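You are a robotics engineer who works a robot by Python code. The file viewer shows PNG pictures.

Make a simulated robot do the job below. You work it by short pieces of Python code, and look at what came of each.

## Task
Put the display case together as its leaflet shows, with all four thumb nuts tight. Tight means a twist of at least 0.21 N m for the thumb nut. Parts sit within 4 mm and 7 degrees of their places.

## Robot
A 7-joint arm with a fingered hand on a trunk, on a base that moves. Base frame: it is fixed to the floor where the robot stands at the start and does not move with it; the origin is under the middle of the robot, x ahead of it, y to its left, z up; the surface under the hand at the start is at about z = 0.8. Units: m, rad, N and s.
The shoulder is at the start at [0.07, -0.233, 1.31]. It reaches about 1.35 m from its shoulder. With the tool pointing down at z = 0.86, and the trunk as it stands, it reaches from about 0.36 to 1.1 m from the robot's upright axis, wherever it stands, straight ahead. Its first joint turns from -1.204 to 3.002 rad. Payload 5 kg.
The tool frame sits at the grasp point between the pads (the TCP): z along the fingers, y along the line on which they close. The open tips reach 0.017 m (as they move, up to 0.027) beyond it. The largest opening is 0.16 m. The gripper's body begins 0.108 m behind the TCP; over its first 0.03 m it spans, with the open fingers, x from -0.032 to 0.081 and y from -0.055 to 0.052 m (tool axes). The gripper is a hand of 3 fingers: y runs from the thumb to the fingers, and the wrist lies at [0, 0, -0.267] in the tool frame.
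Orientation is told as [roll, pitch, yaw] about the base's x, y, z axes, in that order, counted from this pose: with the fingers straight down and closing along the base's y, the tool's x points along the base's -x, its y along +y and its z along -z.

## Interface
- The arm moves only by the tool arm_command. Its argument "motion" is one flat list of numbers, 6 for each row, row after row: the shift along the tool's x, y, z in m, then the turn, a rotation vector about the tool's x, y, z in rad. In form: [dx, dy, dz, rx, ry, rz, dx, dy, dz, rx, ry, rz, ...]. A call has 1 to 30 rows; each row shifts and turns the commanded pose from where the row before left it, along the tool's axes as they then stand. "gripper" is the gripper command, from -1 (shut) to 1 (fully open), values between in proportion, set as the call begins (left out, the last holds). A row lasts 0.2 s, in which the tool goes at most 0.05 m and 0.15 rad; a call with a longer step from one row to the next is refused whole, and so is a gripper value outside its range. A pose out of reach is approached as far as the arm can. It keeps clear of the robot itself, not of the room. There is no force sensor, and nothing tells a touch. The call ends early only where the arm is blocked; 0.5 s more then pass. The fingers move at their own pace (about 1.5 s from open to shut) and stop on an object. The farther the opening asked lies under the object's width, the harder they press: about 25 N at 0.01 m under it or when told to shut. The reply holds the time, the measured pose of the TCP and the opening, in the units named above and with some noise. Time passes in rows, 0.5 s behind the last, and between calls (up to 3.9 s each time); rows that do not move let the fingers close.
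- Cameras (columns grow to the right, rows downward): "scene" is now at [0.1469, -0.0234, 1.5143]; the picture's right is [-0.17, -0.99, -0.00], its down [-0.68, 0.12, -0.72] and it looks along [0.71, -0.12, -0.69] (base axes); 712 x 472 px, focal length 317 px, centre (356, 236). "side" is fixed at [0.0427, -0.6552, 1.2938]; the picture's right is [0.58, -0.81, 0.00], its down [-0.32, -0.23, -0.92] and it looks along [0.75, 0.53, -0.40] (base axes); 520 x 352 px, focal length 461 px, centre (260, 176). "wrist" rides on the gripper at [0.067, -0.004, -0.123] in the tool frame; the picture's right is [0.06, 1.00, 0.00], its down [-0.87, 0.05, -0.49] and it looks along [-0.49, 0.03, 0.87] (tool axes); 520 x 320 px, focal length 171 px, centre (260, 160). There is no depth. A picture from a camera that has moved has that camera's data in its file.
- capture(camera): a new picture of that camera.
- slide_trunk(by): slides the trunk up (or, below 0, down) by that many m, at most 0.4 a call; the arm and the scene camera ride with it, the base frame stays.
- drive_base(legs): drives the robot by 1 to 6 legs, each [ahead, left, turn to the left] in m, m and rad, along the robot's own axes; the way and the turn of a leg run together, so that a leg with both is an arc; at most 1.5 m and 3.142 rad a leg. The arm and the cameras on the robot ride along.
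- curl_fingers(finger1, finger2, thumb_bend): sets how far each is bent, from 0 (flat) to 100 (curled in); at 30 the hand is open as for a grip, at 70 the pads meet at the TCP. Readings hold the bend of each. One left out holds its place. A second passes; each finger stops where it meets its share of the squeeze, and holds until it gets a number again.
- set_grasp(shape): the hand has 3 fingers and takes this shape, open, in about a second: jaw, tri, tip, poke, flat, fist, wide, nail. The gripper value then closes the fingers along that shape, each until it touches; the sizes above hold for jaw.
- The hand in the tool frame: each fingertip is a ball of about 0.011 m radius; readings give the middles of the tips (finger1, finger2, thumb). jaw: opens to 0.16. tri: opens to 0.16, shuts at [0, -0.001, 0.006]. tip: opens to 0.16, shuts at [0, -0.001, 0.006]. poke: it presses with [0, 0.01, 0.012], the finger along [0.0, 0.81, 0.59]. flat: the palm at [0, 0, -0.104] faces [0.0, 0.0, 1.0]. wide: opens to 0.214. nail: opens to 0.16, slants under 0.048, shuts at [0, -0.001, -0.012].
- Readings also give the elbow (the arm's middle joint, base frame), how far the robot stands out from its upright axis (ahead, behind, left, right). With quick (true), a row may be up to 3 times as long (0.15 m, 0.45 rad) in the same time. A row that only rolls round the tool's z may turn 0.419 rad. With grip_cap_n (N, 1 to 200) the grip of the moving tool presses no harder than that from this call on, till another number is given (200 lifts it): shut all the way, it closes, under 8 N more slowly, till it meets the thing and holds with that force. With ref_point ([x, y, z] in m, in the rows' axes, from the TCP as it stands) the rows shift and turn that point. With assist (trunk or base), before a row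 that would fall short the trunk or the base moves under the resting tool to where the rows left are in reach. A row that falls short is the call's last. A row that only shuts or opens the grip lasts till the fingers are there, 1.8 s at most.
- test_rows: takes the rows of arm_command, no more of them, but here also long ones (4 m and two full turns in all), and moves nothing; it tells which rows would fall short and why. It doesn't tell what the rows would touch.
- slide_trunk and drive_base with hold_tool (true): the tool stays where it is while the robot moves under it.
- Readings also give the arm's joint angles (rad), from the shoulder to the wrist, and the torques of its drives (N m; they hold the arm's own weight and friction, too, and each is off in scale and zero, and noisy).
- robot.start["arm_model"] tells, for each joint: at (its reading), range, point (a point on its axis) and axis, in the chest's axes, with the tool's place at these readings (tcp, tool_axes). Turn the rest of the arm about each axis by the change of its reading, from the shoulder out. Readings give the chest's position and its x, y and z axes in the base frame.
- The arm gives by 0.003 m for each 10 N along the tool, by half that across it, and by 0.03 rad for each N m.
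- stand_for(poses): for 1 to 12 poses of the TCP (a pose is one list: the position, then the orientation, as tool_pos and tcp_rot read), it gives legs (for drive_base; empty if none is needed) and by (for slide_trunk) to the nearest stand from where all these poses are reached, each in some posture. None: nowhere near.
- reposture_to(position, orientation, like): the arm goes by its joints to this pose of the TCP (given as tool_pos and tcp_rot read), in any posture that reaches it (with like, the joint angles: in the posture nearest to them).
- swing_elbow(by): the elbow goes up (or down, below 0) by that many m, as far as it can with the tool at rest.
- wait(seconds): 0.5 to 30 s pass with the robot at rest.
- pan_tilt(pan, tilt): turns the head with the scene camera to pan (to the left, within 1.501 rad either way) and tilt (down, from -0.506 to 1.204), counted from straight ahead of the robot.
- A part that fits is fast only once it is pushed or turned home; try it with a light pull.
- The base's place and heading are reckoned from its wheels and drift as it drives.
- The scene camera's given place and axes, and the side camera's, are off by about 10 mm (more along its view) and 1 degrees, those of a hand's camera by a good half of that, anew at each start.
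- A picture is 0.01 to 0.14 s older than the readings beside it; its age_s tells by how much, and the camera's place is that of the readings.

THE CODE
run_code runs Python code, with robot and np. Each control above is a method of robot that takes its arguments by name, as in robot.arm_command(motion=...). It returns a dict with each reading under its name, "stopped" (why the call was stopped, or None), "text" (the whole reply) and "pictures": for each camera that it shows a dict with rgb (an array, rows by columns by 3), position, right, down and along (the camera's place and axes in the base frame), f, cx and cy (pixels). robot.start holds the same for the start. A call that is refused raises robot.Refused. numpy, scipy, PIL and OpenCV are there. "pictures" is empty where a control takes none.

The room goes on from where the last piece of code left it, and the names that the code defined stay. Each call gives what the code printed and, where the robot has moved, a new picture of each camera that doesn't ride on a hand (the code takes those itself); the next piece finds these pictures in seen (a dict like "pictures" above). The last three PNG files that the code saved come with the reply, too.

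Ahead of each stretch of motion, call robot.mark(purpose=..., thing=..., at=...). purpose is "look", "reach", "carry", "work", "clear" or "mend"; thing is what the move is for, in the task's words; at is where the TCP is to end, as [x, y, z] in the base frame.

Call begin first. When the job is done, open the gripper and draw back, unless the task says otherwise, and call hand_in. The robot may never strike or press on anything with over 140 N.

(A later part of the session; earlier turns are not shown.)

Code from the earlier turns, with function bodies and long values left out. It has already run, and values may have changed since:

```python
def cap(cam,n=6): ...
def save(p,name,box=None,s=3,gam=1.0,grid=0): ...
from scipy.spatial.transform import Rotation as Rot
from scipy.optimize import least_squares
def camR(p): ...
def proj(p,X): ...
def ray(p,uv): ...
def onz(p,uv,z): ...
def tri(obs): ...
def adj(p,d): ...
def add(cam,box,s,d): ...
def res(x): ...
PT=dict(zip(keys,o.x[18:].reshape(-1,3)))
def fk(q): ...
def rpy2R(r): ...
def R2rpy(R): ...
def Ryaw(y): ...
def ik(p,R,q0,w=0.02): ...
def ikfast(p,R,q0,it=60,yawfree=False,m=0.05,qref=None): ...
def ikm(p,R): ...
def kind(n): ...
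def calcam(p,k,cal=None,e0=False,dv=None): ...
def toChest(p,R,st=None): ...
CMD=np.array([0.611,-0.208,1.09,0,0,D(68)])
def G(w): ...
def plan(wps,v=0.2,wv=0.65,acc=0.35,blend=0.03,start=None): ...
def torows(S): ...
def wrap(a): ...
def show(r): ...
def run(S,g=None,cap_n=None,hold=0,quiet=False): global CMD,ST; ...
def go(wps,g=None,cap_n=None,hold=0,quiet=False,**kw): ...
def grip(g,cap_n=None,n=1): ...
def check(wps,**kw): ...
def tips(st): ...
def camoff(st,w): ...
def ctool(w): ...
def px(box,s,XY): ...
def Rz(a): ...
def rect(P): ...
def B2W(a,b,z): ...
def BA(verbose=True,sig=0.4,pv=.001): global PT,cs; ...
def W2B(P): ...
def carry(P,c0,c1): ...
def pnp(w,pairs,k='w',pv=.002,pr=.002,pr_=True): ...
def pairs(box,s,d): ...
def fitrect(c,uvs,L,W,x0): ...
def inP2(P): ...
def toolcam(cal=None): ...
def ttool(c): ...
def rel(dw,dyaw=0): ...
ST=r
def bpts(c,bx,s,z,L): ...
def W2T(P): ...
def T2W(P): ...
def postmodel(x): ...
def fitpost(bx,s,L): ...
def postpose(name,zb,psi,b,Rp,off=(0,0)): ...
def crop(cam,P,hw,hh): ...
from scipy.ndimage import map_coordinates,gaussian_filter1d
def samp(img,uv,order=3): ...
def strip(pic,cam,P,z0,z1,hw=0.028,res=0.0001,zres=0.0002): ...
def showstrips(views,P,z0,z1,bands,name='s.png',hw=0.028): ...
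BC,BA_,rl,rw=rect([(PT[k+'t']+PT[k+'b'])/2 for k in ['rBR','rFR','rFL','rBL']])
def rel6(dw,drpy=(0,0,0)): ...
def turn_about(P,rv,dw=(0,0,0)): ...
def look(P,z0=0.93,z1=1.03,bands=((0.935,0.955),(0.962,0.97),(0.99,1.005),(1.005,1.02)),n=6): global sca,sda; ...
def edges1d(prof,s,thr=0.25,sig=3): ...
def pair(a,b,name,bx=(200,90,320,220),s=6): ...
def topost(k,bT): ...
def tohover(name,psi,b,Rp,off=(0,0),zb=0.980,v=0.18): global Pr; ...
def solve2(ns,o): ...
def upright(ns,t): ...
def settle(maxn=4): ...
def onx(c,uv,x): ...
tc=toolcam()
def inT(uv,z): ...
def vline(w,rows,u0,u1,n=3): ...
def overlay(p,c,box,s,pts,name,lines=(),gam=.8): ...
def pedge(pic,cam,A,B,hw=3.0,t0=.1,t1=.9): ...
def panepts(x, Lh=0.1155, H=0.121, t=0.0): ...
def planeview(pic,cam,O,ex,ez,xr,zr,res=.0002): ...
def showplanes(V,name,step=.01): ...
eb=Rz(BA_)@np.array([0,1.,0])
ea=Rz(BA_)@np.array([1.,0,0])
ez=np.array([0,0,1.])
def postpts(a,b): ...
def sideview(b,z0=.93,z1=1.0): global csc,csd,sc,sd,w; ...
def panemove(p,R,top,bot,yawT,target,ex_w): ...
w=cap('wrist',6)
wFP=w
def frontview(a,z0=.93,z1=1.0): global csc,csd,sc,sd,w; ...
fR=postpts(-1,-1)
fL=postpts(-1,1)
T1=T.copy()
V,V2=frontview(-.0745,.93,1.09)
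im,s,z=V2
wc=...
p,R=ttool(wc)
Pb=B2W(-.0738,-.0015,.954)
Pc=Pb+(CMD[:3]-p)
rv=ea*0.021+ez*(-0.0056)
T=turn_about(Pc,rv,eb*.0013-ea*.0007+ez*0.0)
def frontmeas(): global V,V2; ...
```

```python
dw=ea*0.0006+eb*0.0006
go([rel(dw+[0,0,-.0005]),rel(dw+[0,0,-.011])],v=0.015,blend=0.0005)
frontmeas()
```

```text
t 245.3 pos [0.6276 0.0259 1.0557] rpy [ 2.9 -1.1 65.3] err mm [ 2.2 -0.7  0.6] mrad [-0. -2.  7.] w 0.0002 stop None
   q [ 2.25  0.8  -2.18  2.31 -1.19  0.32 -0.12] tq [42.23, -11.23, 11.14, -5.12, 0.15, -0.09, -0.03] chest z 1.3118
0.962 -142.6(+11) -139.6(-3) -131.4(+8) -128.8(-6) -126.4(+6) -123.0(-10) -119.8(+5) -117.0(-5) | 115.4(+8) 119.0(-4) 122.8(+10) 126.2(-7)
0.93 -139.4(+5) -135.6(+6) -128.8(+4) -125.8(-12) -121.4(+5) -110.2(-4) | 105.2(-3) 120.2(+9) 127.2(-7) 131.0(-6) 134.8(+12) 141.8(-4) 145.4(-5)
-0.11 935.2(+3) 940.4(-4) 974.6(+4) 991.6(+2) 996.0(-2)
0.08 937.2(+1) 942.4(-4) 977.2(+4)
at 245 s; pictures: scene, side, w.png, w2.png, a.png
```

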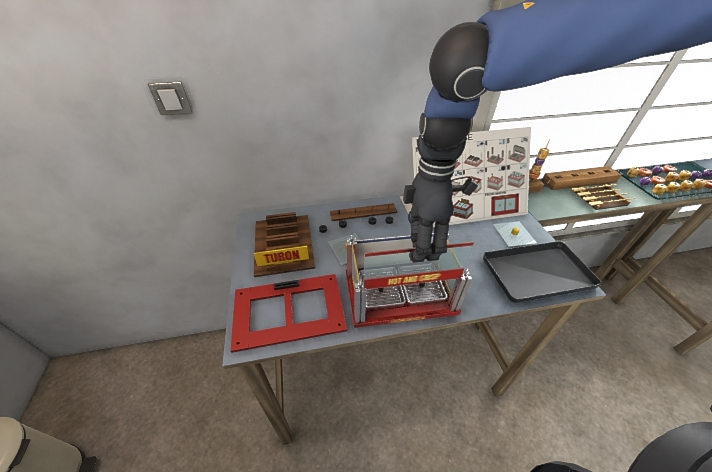

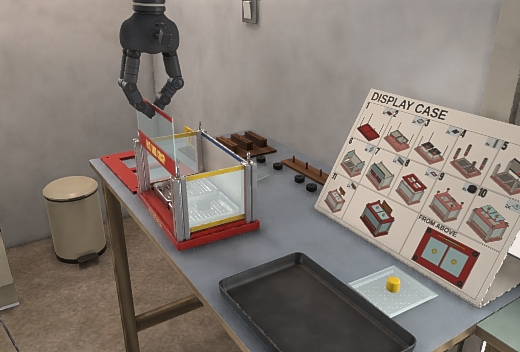

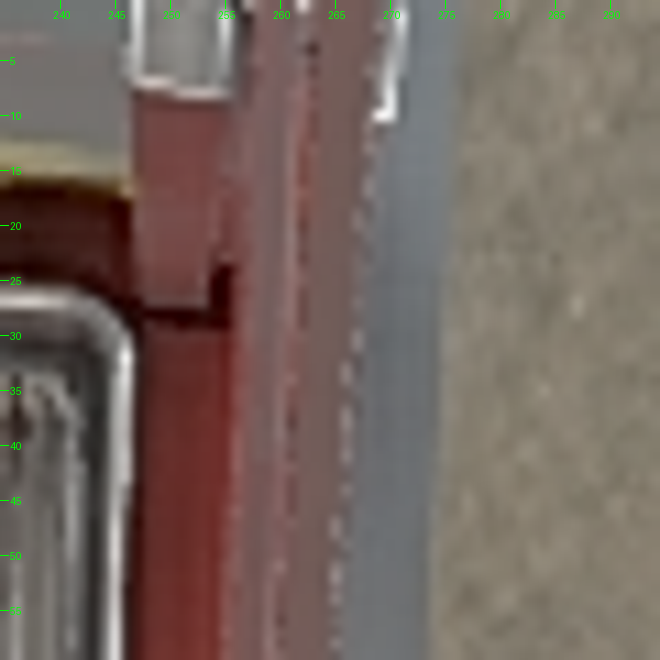

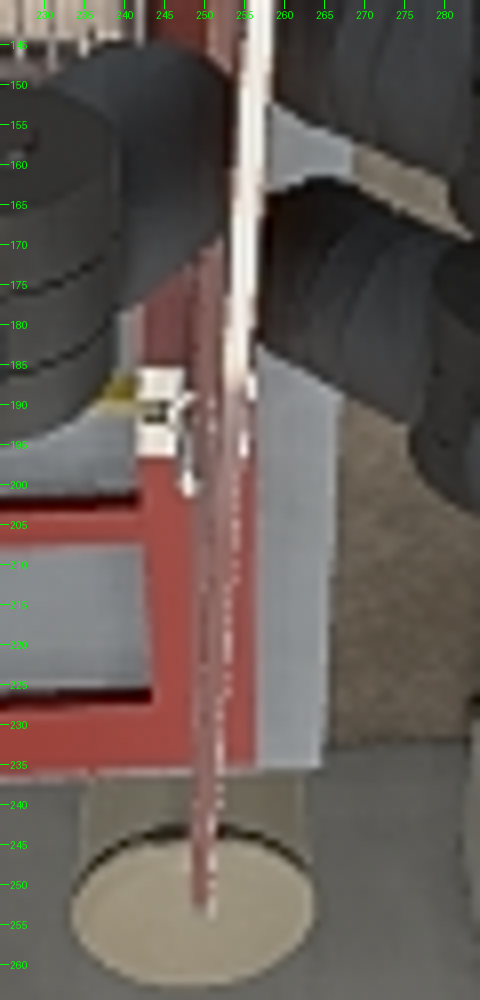

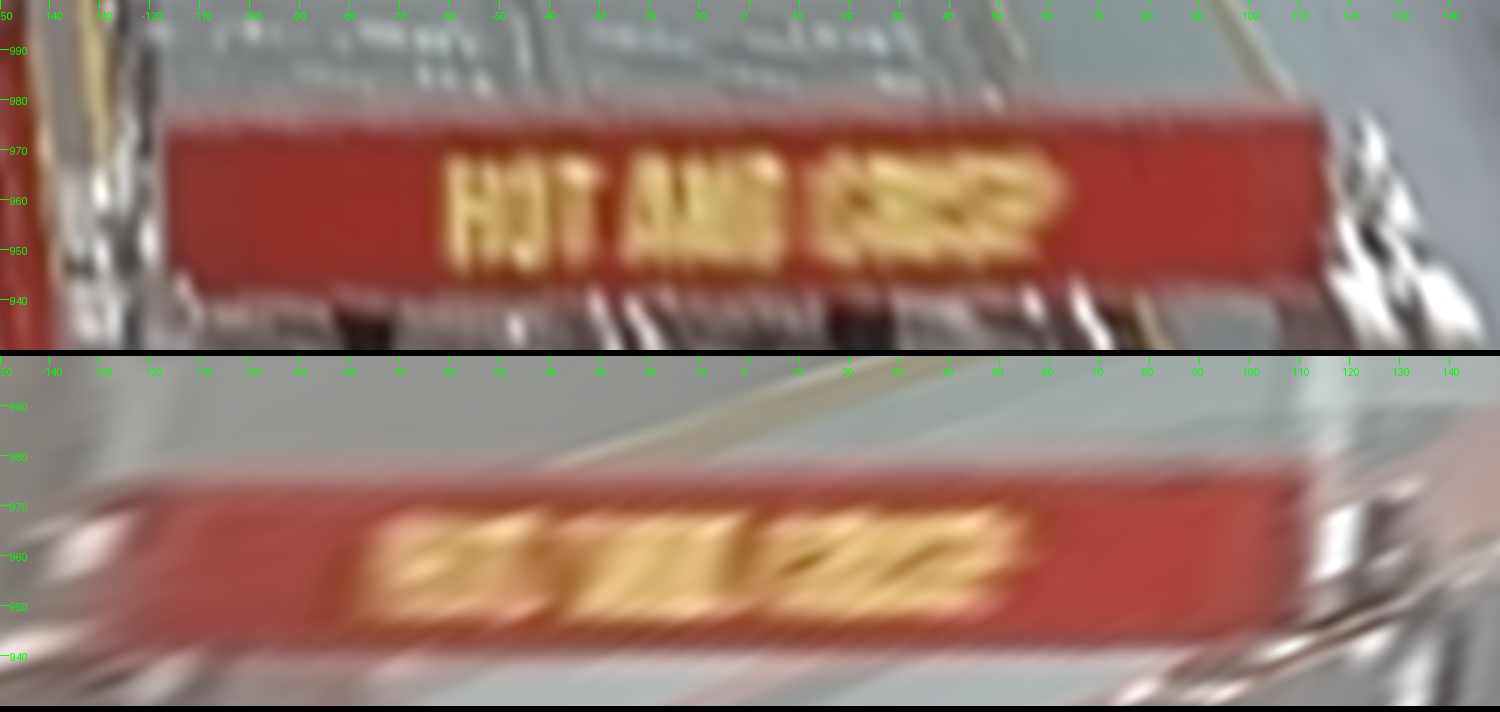

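```python
T=turn_about(B2W(-.0745,0,.941),ea*0.006,eb*0.0002)
T1=T.copy();T1[2]=1.03;T2=T.copy();T2[2]=0.953;T3=T.copy();T3[2]=0.9408
go([T1,T2,T3],v=[0.06,0.07,0.02],blend=0.002)
w=cap('wrist',6);save(w,'w.png',(225,0,300,290),3.5,.8,10)
sc=cap('scene',6);csc=calcam(sc,'sc');V=planeview(sc,csc,B2W(-.0745,0,0),-eb,ez,(-.15,.15),(.81,.98));showplanes([V],'a.png')
```

```text
t 248.0 pos [0.6275 0.0244 0.9407] rpy [ 2.8 -1.5 65.2] err mm [ 2.3 -1.8 -0.1] mrad [-2. -3.  5.] w 0.0007 stop None
   q [ 2.02  0.81 -2.18  2.28 -1.15  0.1  -0.15] tq [42.17, -7.89, 10.31, -1.65, 0.3, -0.17, -0.04] chest z 1.3116
at 248 s; pictures: scene, side, w.png, a.png
```

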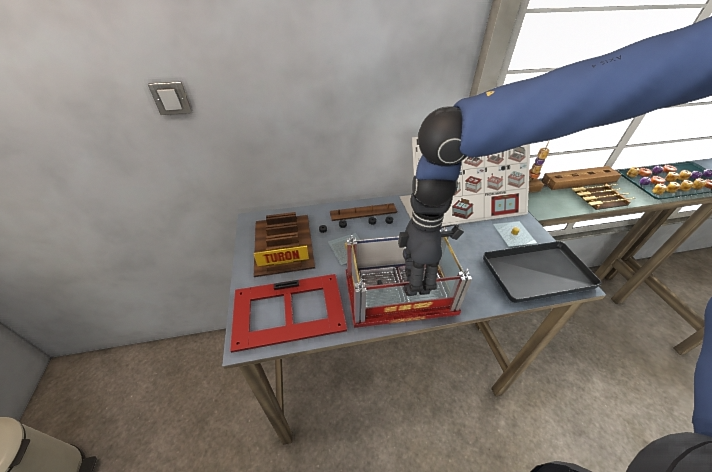

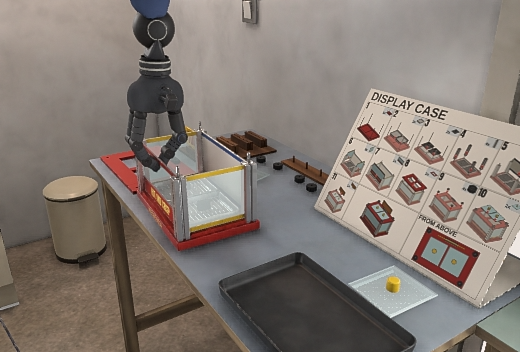

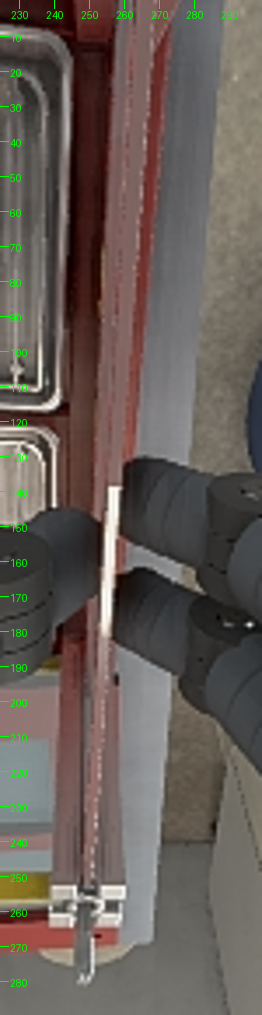

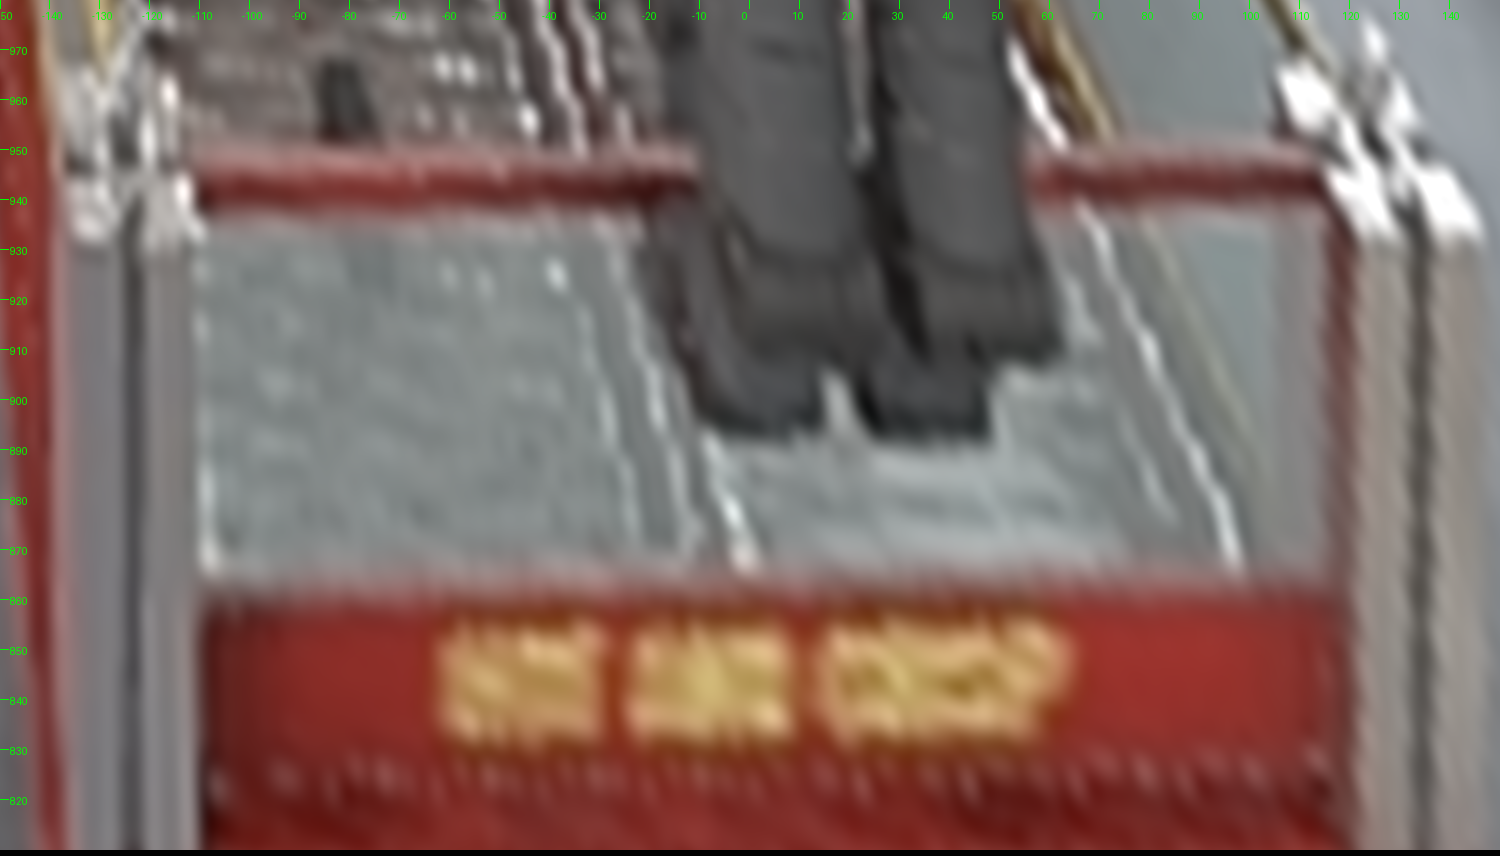

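```python
sd=cap('side',12);csd=calcam(sd,'sd');sc=cap('scene',12);csc=calcam(sc,'sc')
save(sd,'a.png',(120,115,200,185),14,.6)
save(sc,'b.png',(220,265,355,360),9,.8)
save(wFP,'w.png',(320,0,520,260),5,.7,10)
```

```text
at 248 s; pictures: a.png, b.png, w.png
```

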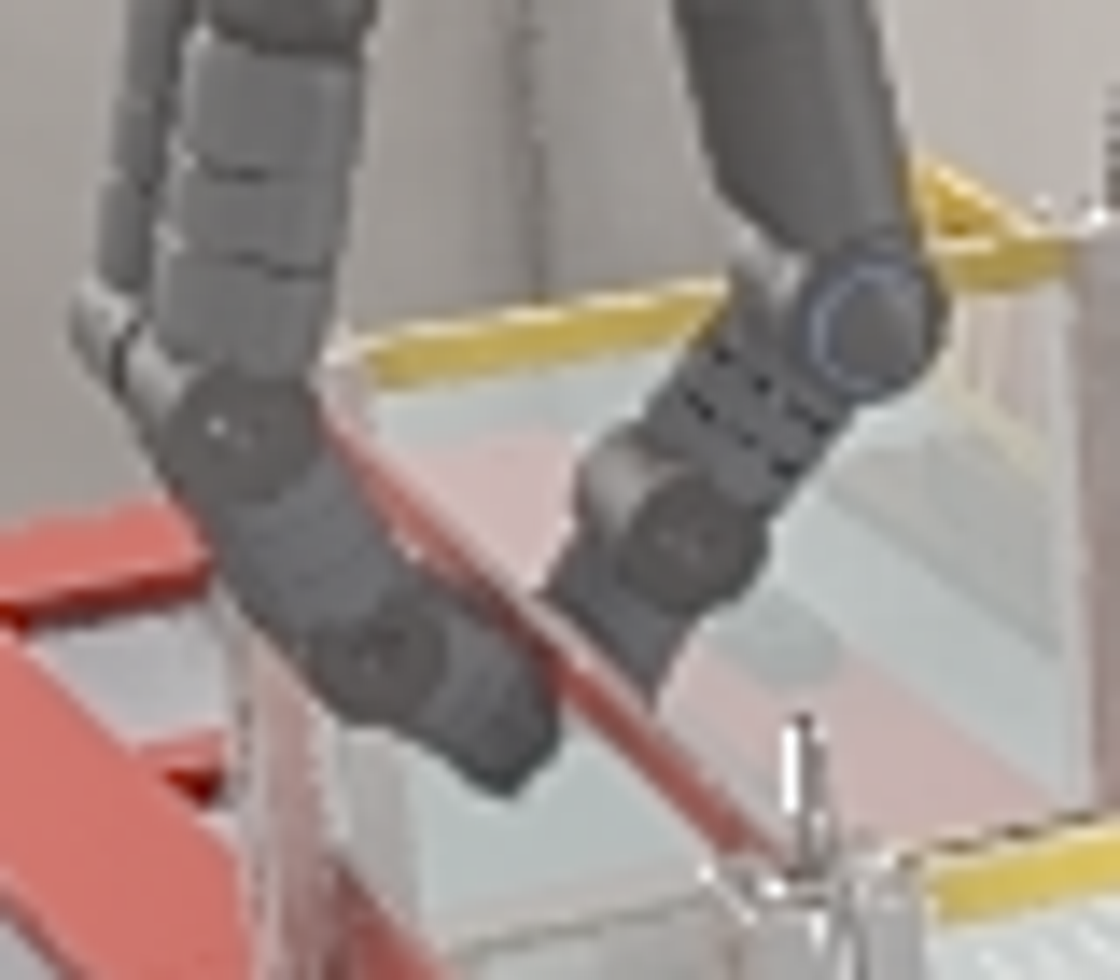

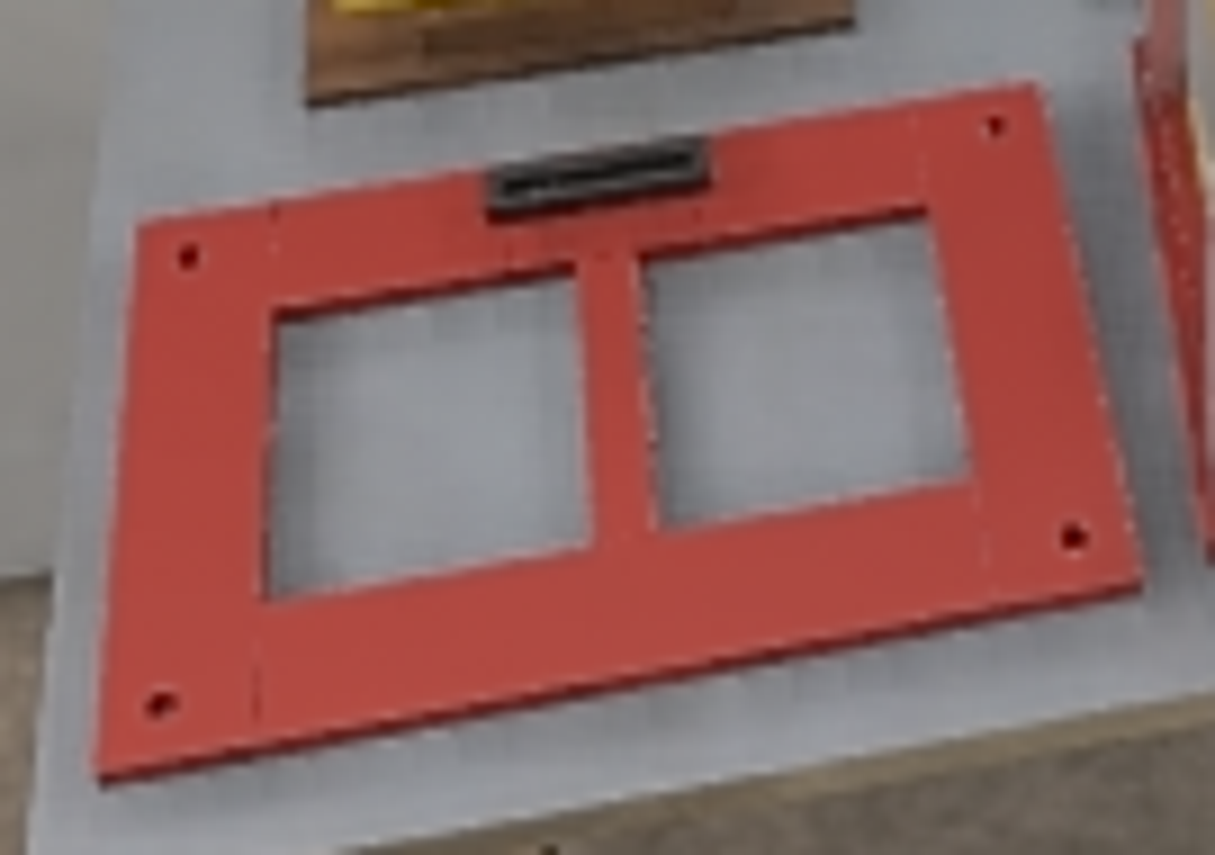

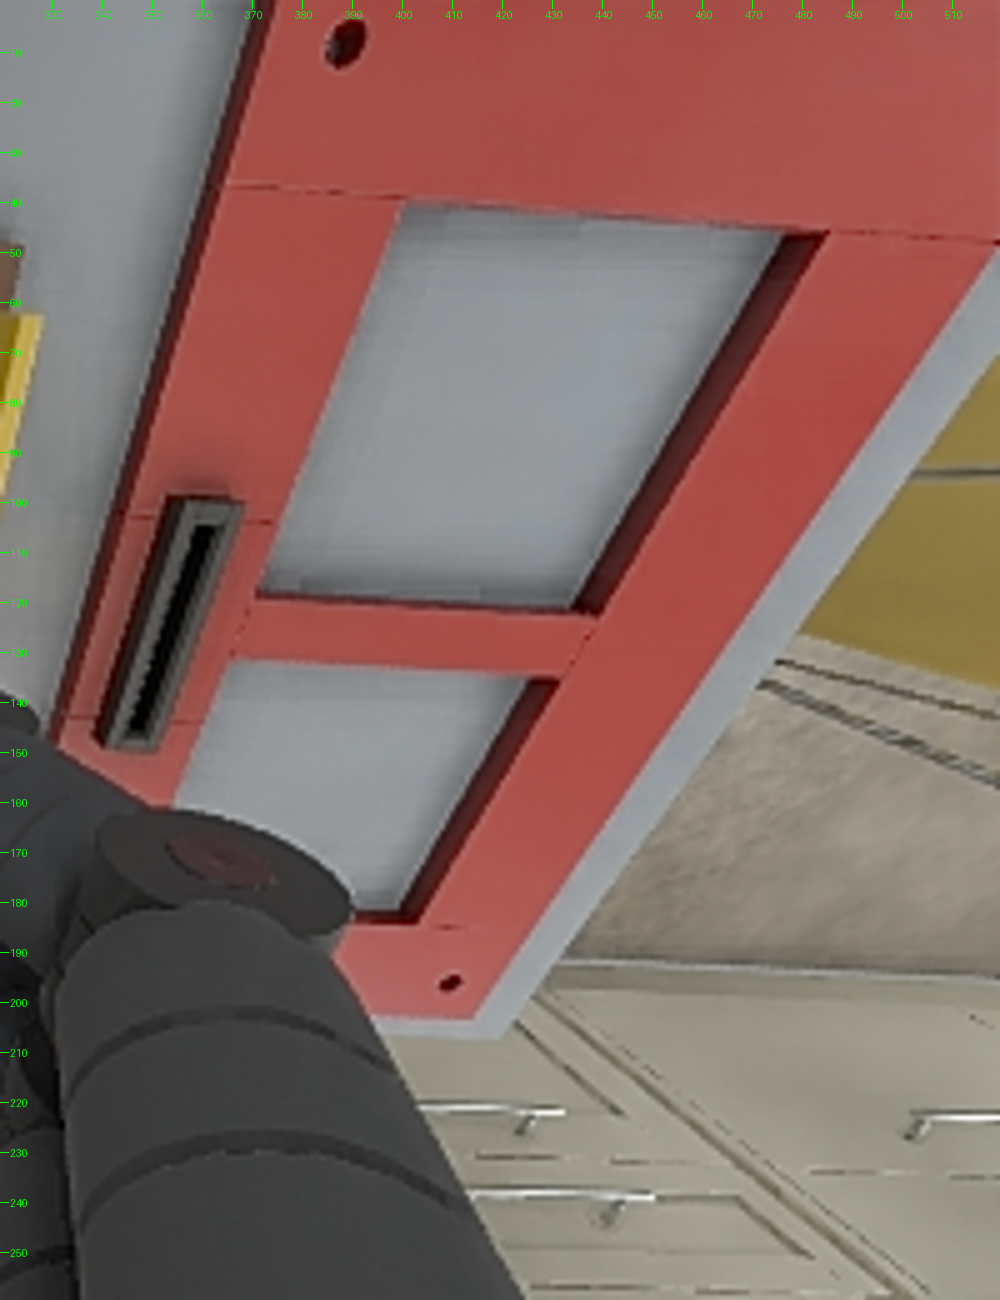

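```python
c=calcam(wFP,'w');bx=(320,0,520,260)
FC=np.mean([PT[k] for k in('hFL','hFR','hBL','hBR')],0);FA=rect([PT[k] for k in('hBR','hFR','hFL','hBL')]);print(FC,FA,np.degrees(FA[1]));FA=FA[1]
def W2F(P): return Rz(-FA)@(np.array(P)-np.r_[FC[:2],0])
D_={'hBR':(346,44),'hole l':(325,48),'hole r':(366,36),'hole t':(351,18),'hole b':(340,69),'hFL':(450,982),'wR back right':(402,198),'wR front right':(830,231),'wR back left':(255,598),'wR front left':(600,616),'wL back right':(231,658),'wL front right':(560,679),'wL front left':(417,924),'FL corner':(474,1018),'back edge':(222,186),'front edge':(1000,243)}
for k,v in D_.items(): print(k,W2F(onz(c,px(bx,5,v),.809)).round(4))
for z_ in(.80,.802): print('bottoms',W2F(onz(c,px(bx,5,(785,231)),z_)).round(4),W2F(onz(c,px(bx,5,(205,186)),z_)).round(4),W2F(onz(c,px(bx,5,(530,677)),z_)).round(4))
for z_ in(.815,.82):
  print(z_,[W2F(onz(c,px(bx,5,v),z_))[:2].round(4).tolist() for v in((183,499),(246,501),(158,752),(104,749),(198,525),(216,526),(143,732),(127,731))])
print(W2F(onz(c,px(bx,5,(167,495)),.809)),W2F(onz(c,px(bx,5,(96,735)),.809)))
```

```text
[0.8147 0.2765 0.8097] (array([0.8147, 0.2765, 0.8097]), np.float64(-0.37703437924401595), np.float64(0.14978116292960653), np.float64(0.24940542182238937)) -21.602478662017
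hBR [ 0.0757 -0.1229  0.809 ]
hole l [ 0.0798 -0.122   0.809 ]
hole r [ 0.0721 -0.1244  0.809 ]
hole t [ 0.0765 -0.1269  0.809 ]
hole b [ 0.0752 -0.1189  0.809 ]
hFL [-0.0737  0.1255  0.809 ]
wR back right [ 0.0517 -0.098   0.809 ]
wR front right [-0.0491 -0.0979  0.809 ]
wR back left [ 0.0499 -0.0073  0.809 ]
wR front left [-0.049  -0.0078  0.809 ]
wL back right [0.0501 0.0102 0.809 ]
wL front right [-0.0483  0.0111  0.809 ]
wL front left [-0.0493  0.1006  0.809 ]
FL corner [-0.0913  0.142   0.809 ]
back edge [ 0.0928 -0.0977  0.809 ]
front edge [-0.0901 -0.0981  0.809 ]
bottoms [-0.0484 -0.0985  0.8   ] [ 0.0922 -0.0986  0.8   ] [-0.0488  0.014   0.8   ]
bottoms [-0.0463 -0.0982  0.802 ] [ 0.0932 -0.0984  0.802 ] [-0.0467  0.0133  0.802 ]
0.815 [[0.0822, -0.0327], [0.0659, -0.0332], [0.0651, 0.0381], [0.0814, 0.038], [0.0761, -0.0267], [0.0714, -0.0267], [0.0717, 0.0319], [0.0764, 0.0318]]
0.82 [[0.085, -0.0335], [0.0691, -0.0339], [0.0683, 0.0357], [0.0843, 0.0356], [0.079, -0.0276], [0.0744, -0.0276], [0.0747, 0.0297], [0.0794, 0.0297]]
[ 0.0833 -0.0326  0.809 ] [0.0818 0.0363 0.809 ]
at 248 s; pictures: none, as the robot has not moved
```

```python
robot.mark(purpose='clear',thing='front pane',at=[float(CMD[0]),float(CMD[1]),1.0])
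run(np.array([CMD]),g=G(0.034),hold=2,quiet=True);print(ST['gripper_width'],ST['fingertips'])
FG=FC+Rz(FA)@np.array([.002,.0005,0])
wps=[rel((0,0,1.02-CMD[2])),np.r_[FG[:2]+[-.01,-.015],1.02,.04,0,FA+.3],np.r_[FG[:2],0.9,.055,0,FA],np.r_[FG[:2],0.828,.055,0,FA]]
kw=dict(blend=[0.025,0.05,0.01,0],v=[.15,.22,.2,.12]);check(wps,**kw)
robot.mark(purpose='reach',thing='top frame',at=[float(FG[0]),float(FG[1]),0.816])
go(wps,**kw)
w=cap('wrist',8);save(w,'w.png',None,2.8,.8,20);print(ST['fingertips'])
```

```text
0.0346 [[0.0149, 0.0271, 0.0057], [-0.0144, 0.0285, 0.0057], [0.0, -0.029, 0.0043]]
21 rows; every row is in reach
t 254.2 pos [0.8182 0.2777 0.8272] rpy [  3.3   0.1 -21.5] err mm [ 1.5  1.4 -0.8] mrad [3. 2. 1.] w 0.0346 stop None
   q [ 1.7   0.24 -2.03  1.9  -1.08 -0.02  1.6 ] tq [59.42, 0.26, 13.01, -0.45, 0.12, -0.29, 0.08] chest z 1.3148
[[0.0149, 0.0271, 0.0057], [-0.0144, 0.0285, 0.0057], [0.0, -0.029, 0.0043]]
at 254 s; pictures: scene, side, w.png
```

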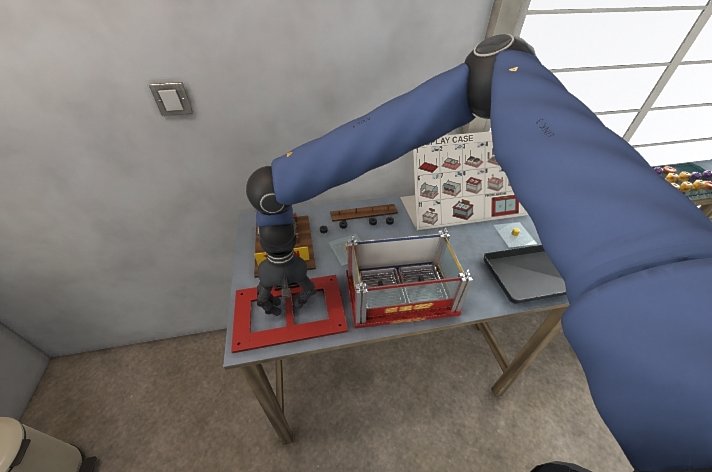

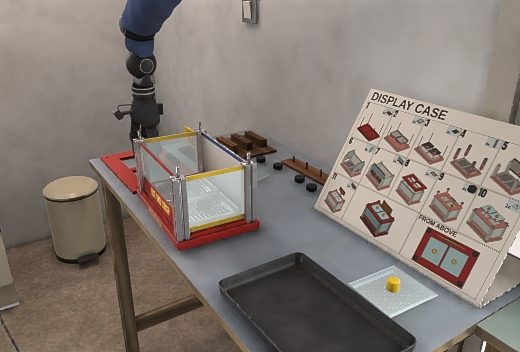

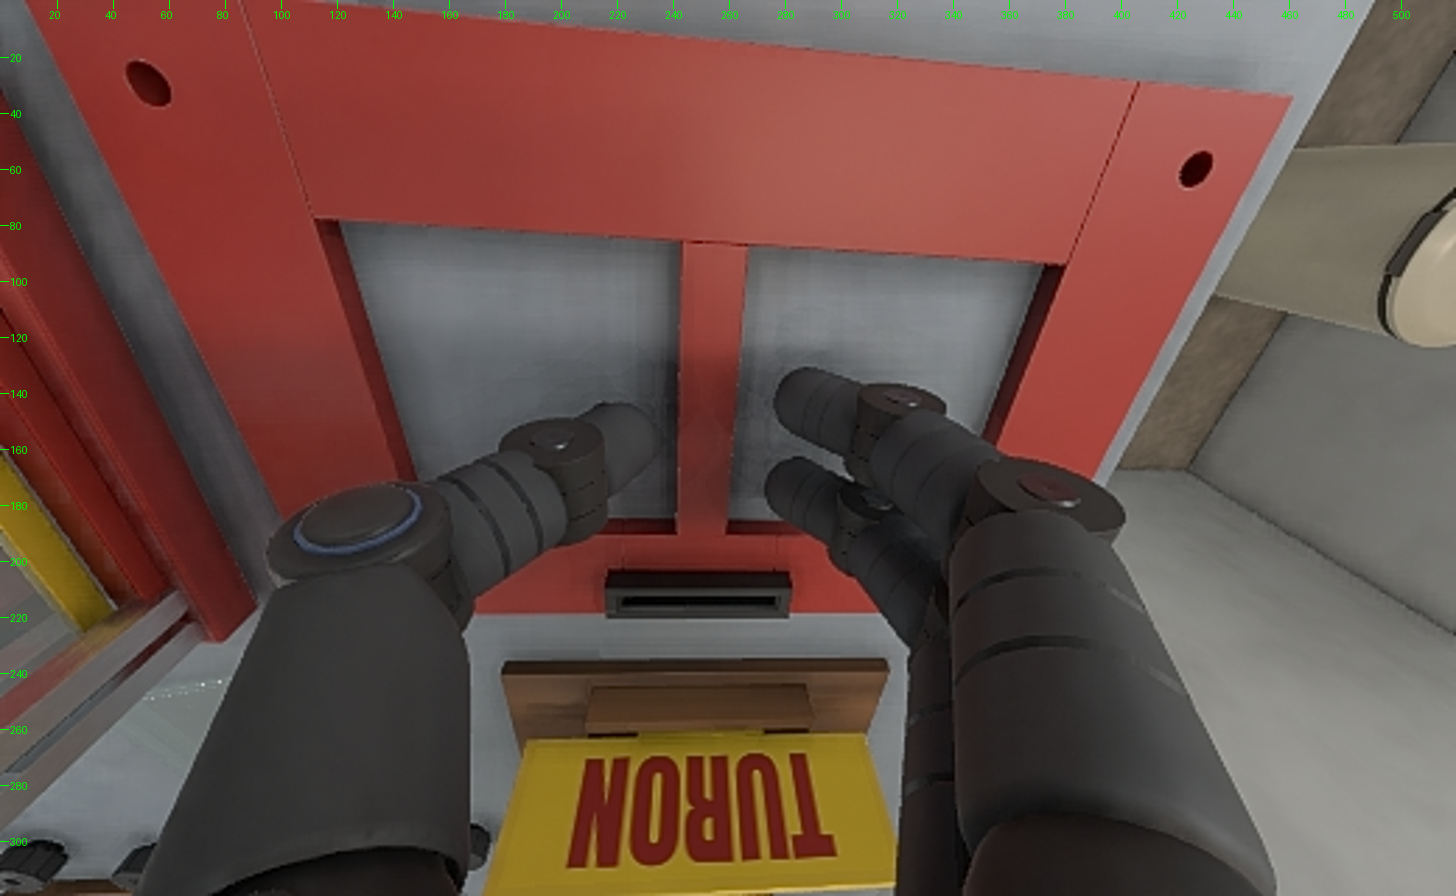

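```python
FM=dict(ha=.0749,hb=.1247,wa=.05,bar=.009,wb=.099,oa=.0915,ob=.1415)
def redness(im): return im[...,0]-(im[...,1]+im[...,2])/2
def holec(pic,uv,r=12):
    u0,v0=int(uv[0]),int(uv[1]);a=pic['rgb'][v0-r:v0+r+1,u0-r:u0+r+1,0];hi=np.median(np.r_[a[0],a[-1],a[:,0],a[:,-1]]);lo=np.percentile(a,4)
    m=np.clip((hi*.9+lo*.1-a)/((hi-lo)*.5),0,1);yy,xx=np.mgrid[:2*r+1,:2*r+1]
    return np.array([u0-r+.5+(m*xx).sum()/m.sum(),v0-r+.5+(m*yy).sum()/m.sum()]),m.sum()
def flines(M):
    wa,bar,wb,oa,ob=[M[k] for k in('wa','bar','wb','oa','ob')]
    # (A,B) on the top face; the red top lies to the side 'ins'
    return [((-wa,-wb+.012),(-wa,-bar-.004),(-1,0)),((-wa,wb-.012),(-wa,bar+.004),(-1,0)),
     ((-wa+.004,-bar),(-.012,-bar),(0,1)),((-wa+.004,bar),(-.028,bar),(0,-1)),
     ((-wa+.004,-wb),(.005,-wb),(0,-1)),((-wa+.004,wb),(.005,wb),(0,1)),
     ((-oa,-.03),(-oa,ob-.005),(1,0)),((-oa+.008,-ob),(.01,-ob),(0,1)),((-oa+.004,ob),(.0,ob),(0,-1)),
     ((wa,-.03),(wa,-.012),(1,0)),((wa,.012),(wa,.024),(1,0)),((oa,-.075),(oa,-.047),(-1,0)),((oa,.047),(oa,.065),(-1,0))]
def fpose(x): return Rot.from_rotvec(x[3:6]).as_matrix()@np.diag([-1.,1,-1]),x[:3]
def fitframe(w,x0,free=False,M=None,skip=(),hw=2.5):
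    M=dict(M or FM);x=np.array(x0,float);ks=['wa','bar','wb','oa','ob'] if free else []
    for it in range(3):
        Rf,t=fpose(x);F=lambda a,b:t+Rf@np.array([a,b,0]);obs=[]
        for li,(A,B,ins) in enumerate(flines(M)):
            if li in skip: continue
            a=proj(tc,F(*A));b=proj(tc,F(*B));d=(b-a)/np.linalg.norm(b-a);n=np.array([-d[1],d[0]])
            if (proj(tc,F(A[0]+ins[0]*.002,A[1]+ins[1]*.002))-a)@n<0:n=-n
            for t0,t1 in((0,.5),(.5,1)):
                s=np.arange(-hw-1,hw+1,.05);tt=np.linspace(t0,t1,40);uv=a+(b-a)*tt[:,None,None]+s[None,:,None]*n
                if uv[...,1].min()<0: continue
                pr=samp(w['rgb'],uv).mean(0);g=np.linalg.norm(gaussian_filter1d(pr,12,axis=0,order=1),axis=1)*(np.abs(s)<hw)
                i=g.argmax();obs.append((li,a+(b-a)*(t0+t1)/2+s[i]*n))
        H=[holec(w,proj(tc,F(-M['ha'],sg*M['hb'])))[0] for sg in(-1,1)]
        def res(y):
            Rf,t=fpose(y);MM=dict(M);MM.update(zip(ks,y[6:]));F=lambda a,b:t+Rf@np.array([a,b,0]);L=flines(MM);r=[]
            for li,uv in obs:
                a=proj(tc,F(*L[li][0]));b=proj(tc,F(*L[li][1]));d=(b-a)/np.linalg.norm(b-a);r.append((uv-a)@np.array([-d[1],d[0]]))
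            for sg,h in zip((-1,1),H): r+=list(2*(proj(tc,F(-M['ha'],sg*M['hb']))-h))
            return np.array(r)/.3
        o=least_squares(res,np.r_[x,[M[k] for k in ks]],x_scale=.001,loss='soft_l1');x=o.x[:6];M.update(zip(ks,o.x[6:]))
    print('frame in tool',x[:3].round(4),'rot',x[3:].round(4),'res',(o.fun*.3).round(1))
    if free: print({k:round(float(v),4) for k,v in M.items()})
    return x,M
pk={(-.0749,-.1247):(148,83),(-.0749,.1247):(1196,169),(-.05,-.099):(314,216),(-.05,.099):(1067,264),(-.05,-.009):(683,241),(-.05,.009):(747,245),(.05,-.009):(677,534),(.05,.009):(727,533),(-.0915,.1415):(1293,96)}
o=least_squares(lambda x:np.concatenate([proj(tc,fpose(x)[1]+fpose(x)[0]@np.r_[k,0])-np.array(v)/2.8 for k,v in pk.items()]),[0,0,.02,0,0,0],x_scale=.001);print(o.x,o.fun.round(1))
xf,M=fitframe(w,o.x,True)
p,R=ttool(calcam(w,'w'));Rf,t=fpose(xf);print('world',p+R@t,'normal',(R@Rf)[:,2],'yaw',np.degrees(np.arctan2((R@Rf)[1,0],(R@Rf)[0,0])))
def onF(uv,z):
    d=Rf.T@ray(tc,uv);o_=Rf.T@(tc['position']-t);return o_+d*(z-o_[2])/d[2]
for z_ in(-.008,-.009,-.01): print(z_,onF(np.array([338,221])/2.8,z_),onF(np.array([1044,265])/2.8,z_),onF(np.array([640,519])/2.8,z_))
print(holec(w,(53,30)),holec(w,(427,60)))
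```

```text
[ 0.0041 -0.0028  0.018   0.0587  0.0001  0.001 ] [-0.3 -0.1 -0.1 -0.1  0.7  0.5 -0.8 -0.2 -0.5 -0.4  0.8 -0.3  0.   0.  -0.4  0.6  0.4  0.2]
frame in tool [ 0.0039 -0.0028  0.0179] rot [ 0.0562 -0.0014  0.0008] res [ 0.3  0.   0.3  0.3 -0.1  0.2  0.5 -0.3 -0.1 -0.  -0.  -0.   0.1 -0.  -0.1  0.4  0.1  0.1  0.1 -0.  -0.2 -0.2 -0.  -0.1  0.1  0.1 -0.  -0.  -0.1 -0.2]
{'ha': 0.0749, 'hb': 0.1247, 'wa': 0.0502, 'bar': 0.0088, 'wb': 0.0999, 'oa': 0.0917, 'ob': 0.1415}
world [0.8147 0.2758 0.8104] normal [ 0.     -0.0006  1.    ] yaw -21.5551389888675
-0.008 [-0.0486 -0.0992 -0.008 ] [-0.0484  0.0988 -0.008 ] [ 0.0493 -0.0232 -0.008 ]
-0.009 [-0.0485 -0.0999 -0.009 ] [-0.0483  0.0995 -0.009 ] [ 0.0501 -0.0233 -0.009 ]
-0.01 [-0.0484 -0.1005 -0.01  ] [-0.0482  0.1002 -0.01  ] [ 0.0509 -0.0234 -0.01  ]
(array([53.1236, 29.9089]), np.float64(183.6509018505505)) (array([427.1887,  60.5085]), np.float64(110.63701135999699))
at 254 s; pictures: none, as the robot has not moved
```

```python
FM.update(M);wF0=w
dw=Rz(FA)@np.array([0,-.0015,0]);dw[2]=-.0118
go([rel(dw)],v=0.03)
w0=cap('wrist',4);x0=xf.copy();x0[2]-=.0118;x0[1]+=.002;xf,_=fitframe(w0,x0)
run(np.array([CMD]),g=-1,hold=5);settle()
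w=cap('wrist',6);xf,_=fitframe(w,xf);pair(w0,w,'w.png',(170,110,340,230),4)
```

```text
t 255.3 pos [0.8184 0.2747 0.8188] rpy [  2.9   0.1 -21.7] err mm [ 2.2 -0.2  2.6] mrad [-5.  2. -1.] w 0.0351 stop None
   q [ 1.7   0.24 -2.03  1.89 -1.08 -0.02  1.59] tq [54.0, 0.65, 10.07, -2.8, 0.78, -1.06, -0.09] chest z 1.3142
frame in tool [ 0.0049 -0.0005  0.0098] rot [ 0.0521 -0.0017 -0.0009] res [ 0.3  0.   0.3  0.3  0.1  0.4 -0.2 -0.1 -0.   0.1  0.   0.   0.1 -0.1 -0.1  0.1  0.  -0.   0.1  0.  -0.  -0.1  0.1  0.1 -0.1 -0.1 -0.   0.  -0.1 -0.2]
t 257.8 pos [0.8185 0.2739 0.8185] rpy [  2.9  -0.1 -21.5] err mm [ 2.3 -1.   2.3] mrad [-5. -2.  2.] w 0.0172 stop None
   q [ 1.7   0.24 -2.03  1.89 -1.08 -0.02  1.59] tq [52.6, -0.26, 11.43, -0.78, 1.73, -0.19, -0.01] chest z 1.314
258.3 0.0172 [[0.0148, 0.0172, 0.0052], [-0.0149, 0.0158, 0.0057], [0.0, -0.0192, 0.0051]]
frame in tool [ 0.0061 -0.0013  0.0094] rot [0.0519 0.0003 0.001 ] res [ 0.3 -0.   0.3  0.3  0.1  0.5 -0.1 -0.1 -0.   0.   0.1  0.1 -0.   0.2  0.   0.   0.1  0.  -0.3 -0.3 -0.   0.1  0.1  0.1 -0.1  0.  -0.1 -0.2]
at 258 s; pictures: scene, side, w.png
```

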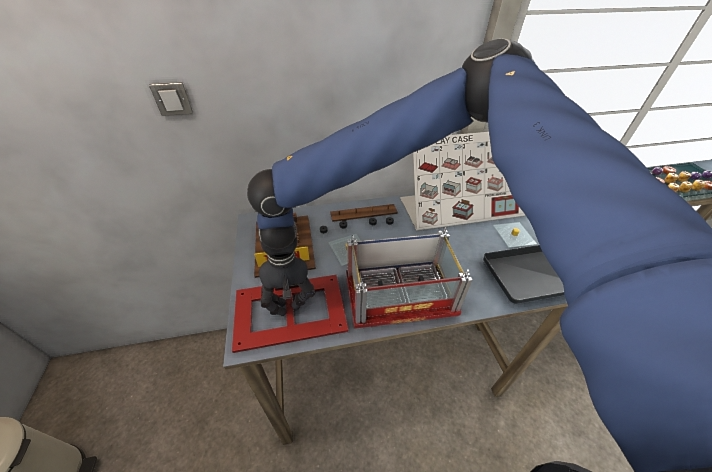

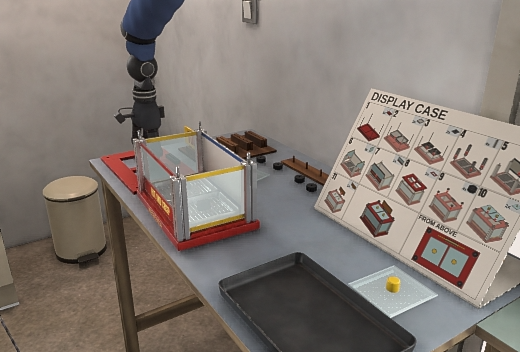

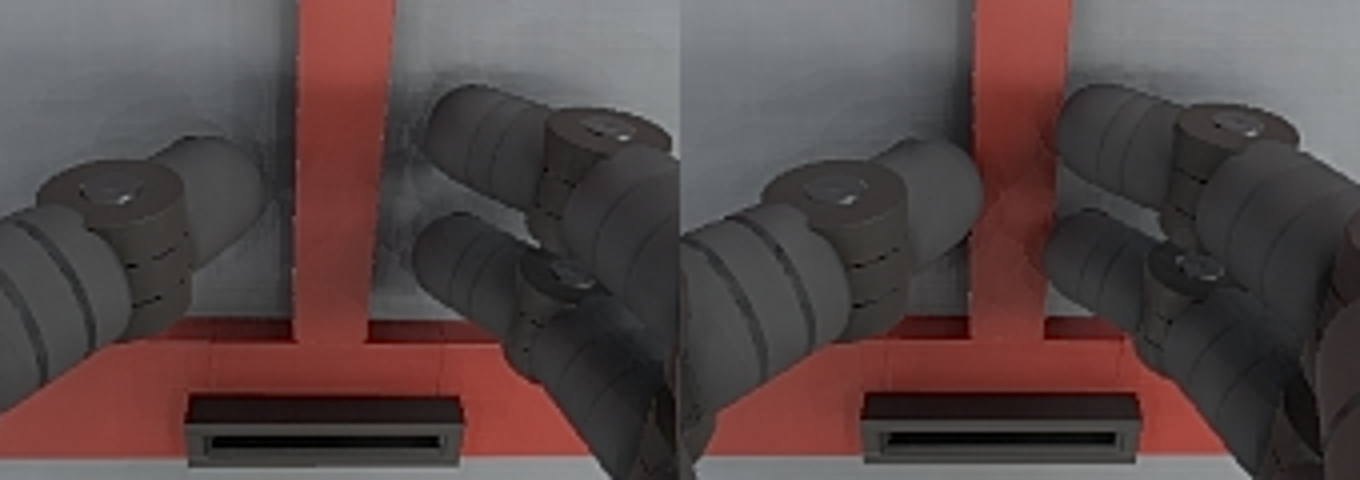

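```python
robot.mark(purpose='carry',thing='top frame',at=[float(BC[0]),float(BC[1]),0.97])
go([rel((0,0,0.012))],v=0.03)
print(ST['fingertips'])
w1=cap('wrist',6);xf1,_=fitframe(w1,xf,hw=5)
save(w1,'w.png',None,2.5,.8,20)
```

```text
t 259.4 pos [0.8181 0.276  0.8274] rpy [  3.3   0.1 -21.5] err mm [ 1.9  1.1 -0.8] mrad [2. 1. 1.] w 0.0111 stop None
   q [ 1.7   0.25 -2.02  1.9  -1.08 -0.02  1.59] tq [58.72, 0.69, 13.46, -0.96, 0.2, -0.06, -0.03] chest z 1.3147
[[0.0154, 0.0154, 0.0048], [-0.0152, 0.015, 0.0062], [0.0, -0.0157, 0.0042]]
frame in tool [ 0.0054 -0.0015  0.0183] rot [ 0.0568 -0.0022  0.0025] res [ 0.3 -0.   0.3  0.3  0.   0.   0.2 -0.3 -0.1 -0.1  0.   0.1  0.  -0.   0.1  0.1 -5.9  3.6  0.1 -0.2 -0.1 -0.1 -0.2  0.   0.1  0.   0.   0.  -0.1]
at 260 s; pictures: scene, side, w.png
```

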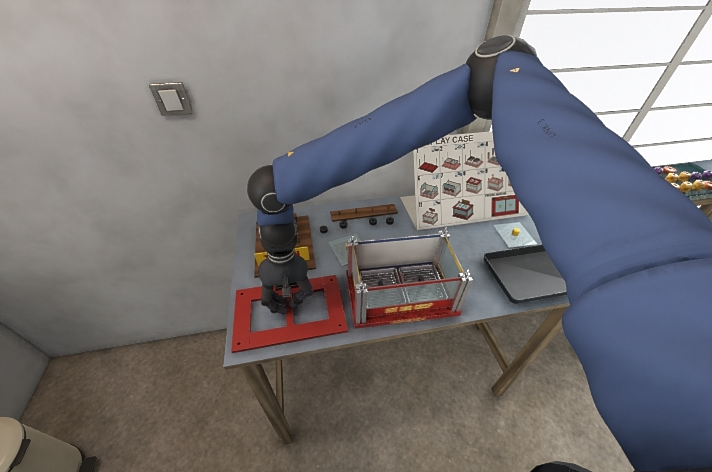

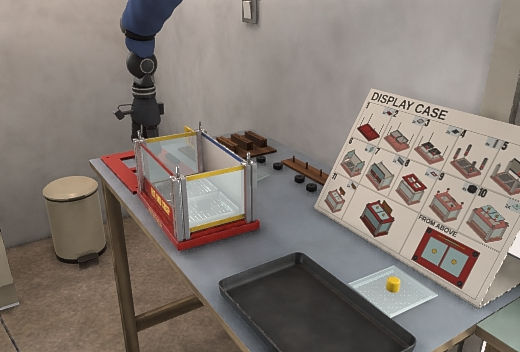

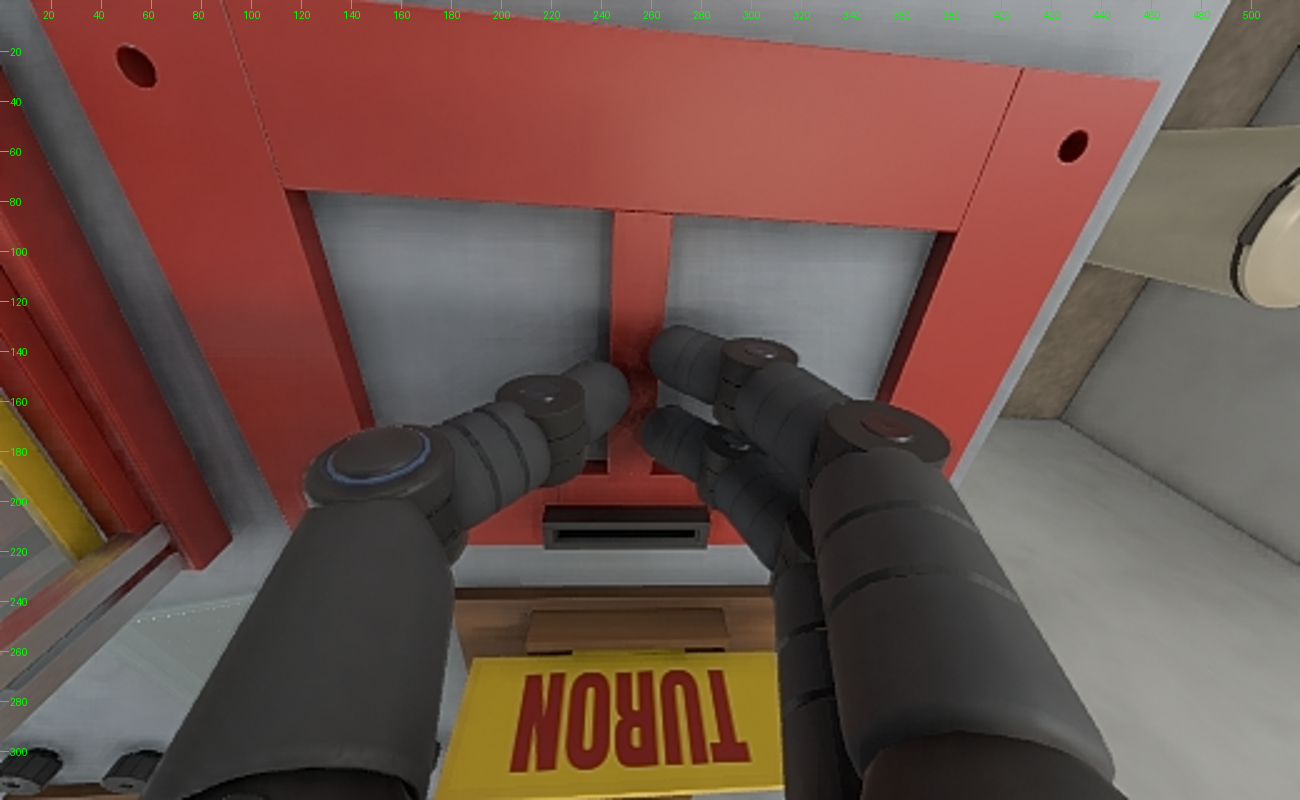

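```python
robot.mark(purpose='mend',thing='top frame',at=[float(FG[0]),float(FG[1]),0.85])
dw=Rz(FA)@np.array([-.002,0,0])
go([np.r_[CMD[:2]+dw[:2],0.85,0,0,FA]],g=G(0.03),v=0.08)
r=robot.set_grasp(shape='nail');ST=r;print(r['fingertips'],r['gripper_width'])
go([rel((0,0,-.015))],g=G(0.028),v=0.02,hold=3)
print(ST['fingertips'],ST['bend'])
w=cap('wrist',6);save(w,'w.png',(130,90,390,240),5,.7,20)
sc=cap('scene',8);save(sc,'a.png',(245,270,325,330),12,.6)
```

```text
t 260.7 pos [0.8152 0.2757 0.8497] rpy [ -0.1   0.1 -21.4] err mm [ 0.9  0.1 -0.3] mrad [-1.  2.  3.] w 0.0307 stop None
   q [ 1.75  0.21 -2.02  1.91 -1.13  0.03  1.64] tq [57.52, 0.96, 12.62, -1.85, -0.07, -0.1, -0.1] chest z 1.3105
[[0.0149, 0.0868, 0.0085], [-0.015, 0.089, 0.0072], [-0.0012, -0.0906, 0.0062]] 0.1589
t 263.5 pos [0.8154 0.2764 0.837 ] rpy [ -0.1   0.1 -21.4] err mm [1.1 0.8 2. ] mrad [-1.  2.  3.] w 0.0549 stop None
   q [ 1.73  0.21 -2.03  1.9  -1.12  0.02  1.63] tq [58.5, 1.62, 12.29, -2.23, 0.03, -0.18, 0.05] chest z 1.3105
[[0.0151, 0.0317, -0.0115], [-0.0149, 0.0306, -0.0111], [-0.0004, -0.0465, 0.0023]] [64.0, 64.0, 50.0]
at 264 s; pictures: scene, side, w.png, a.png
```

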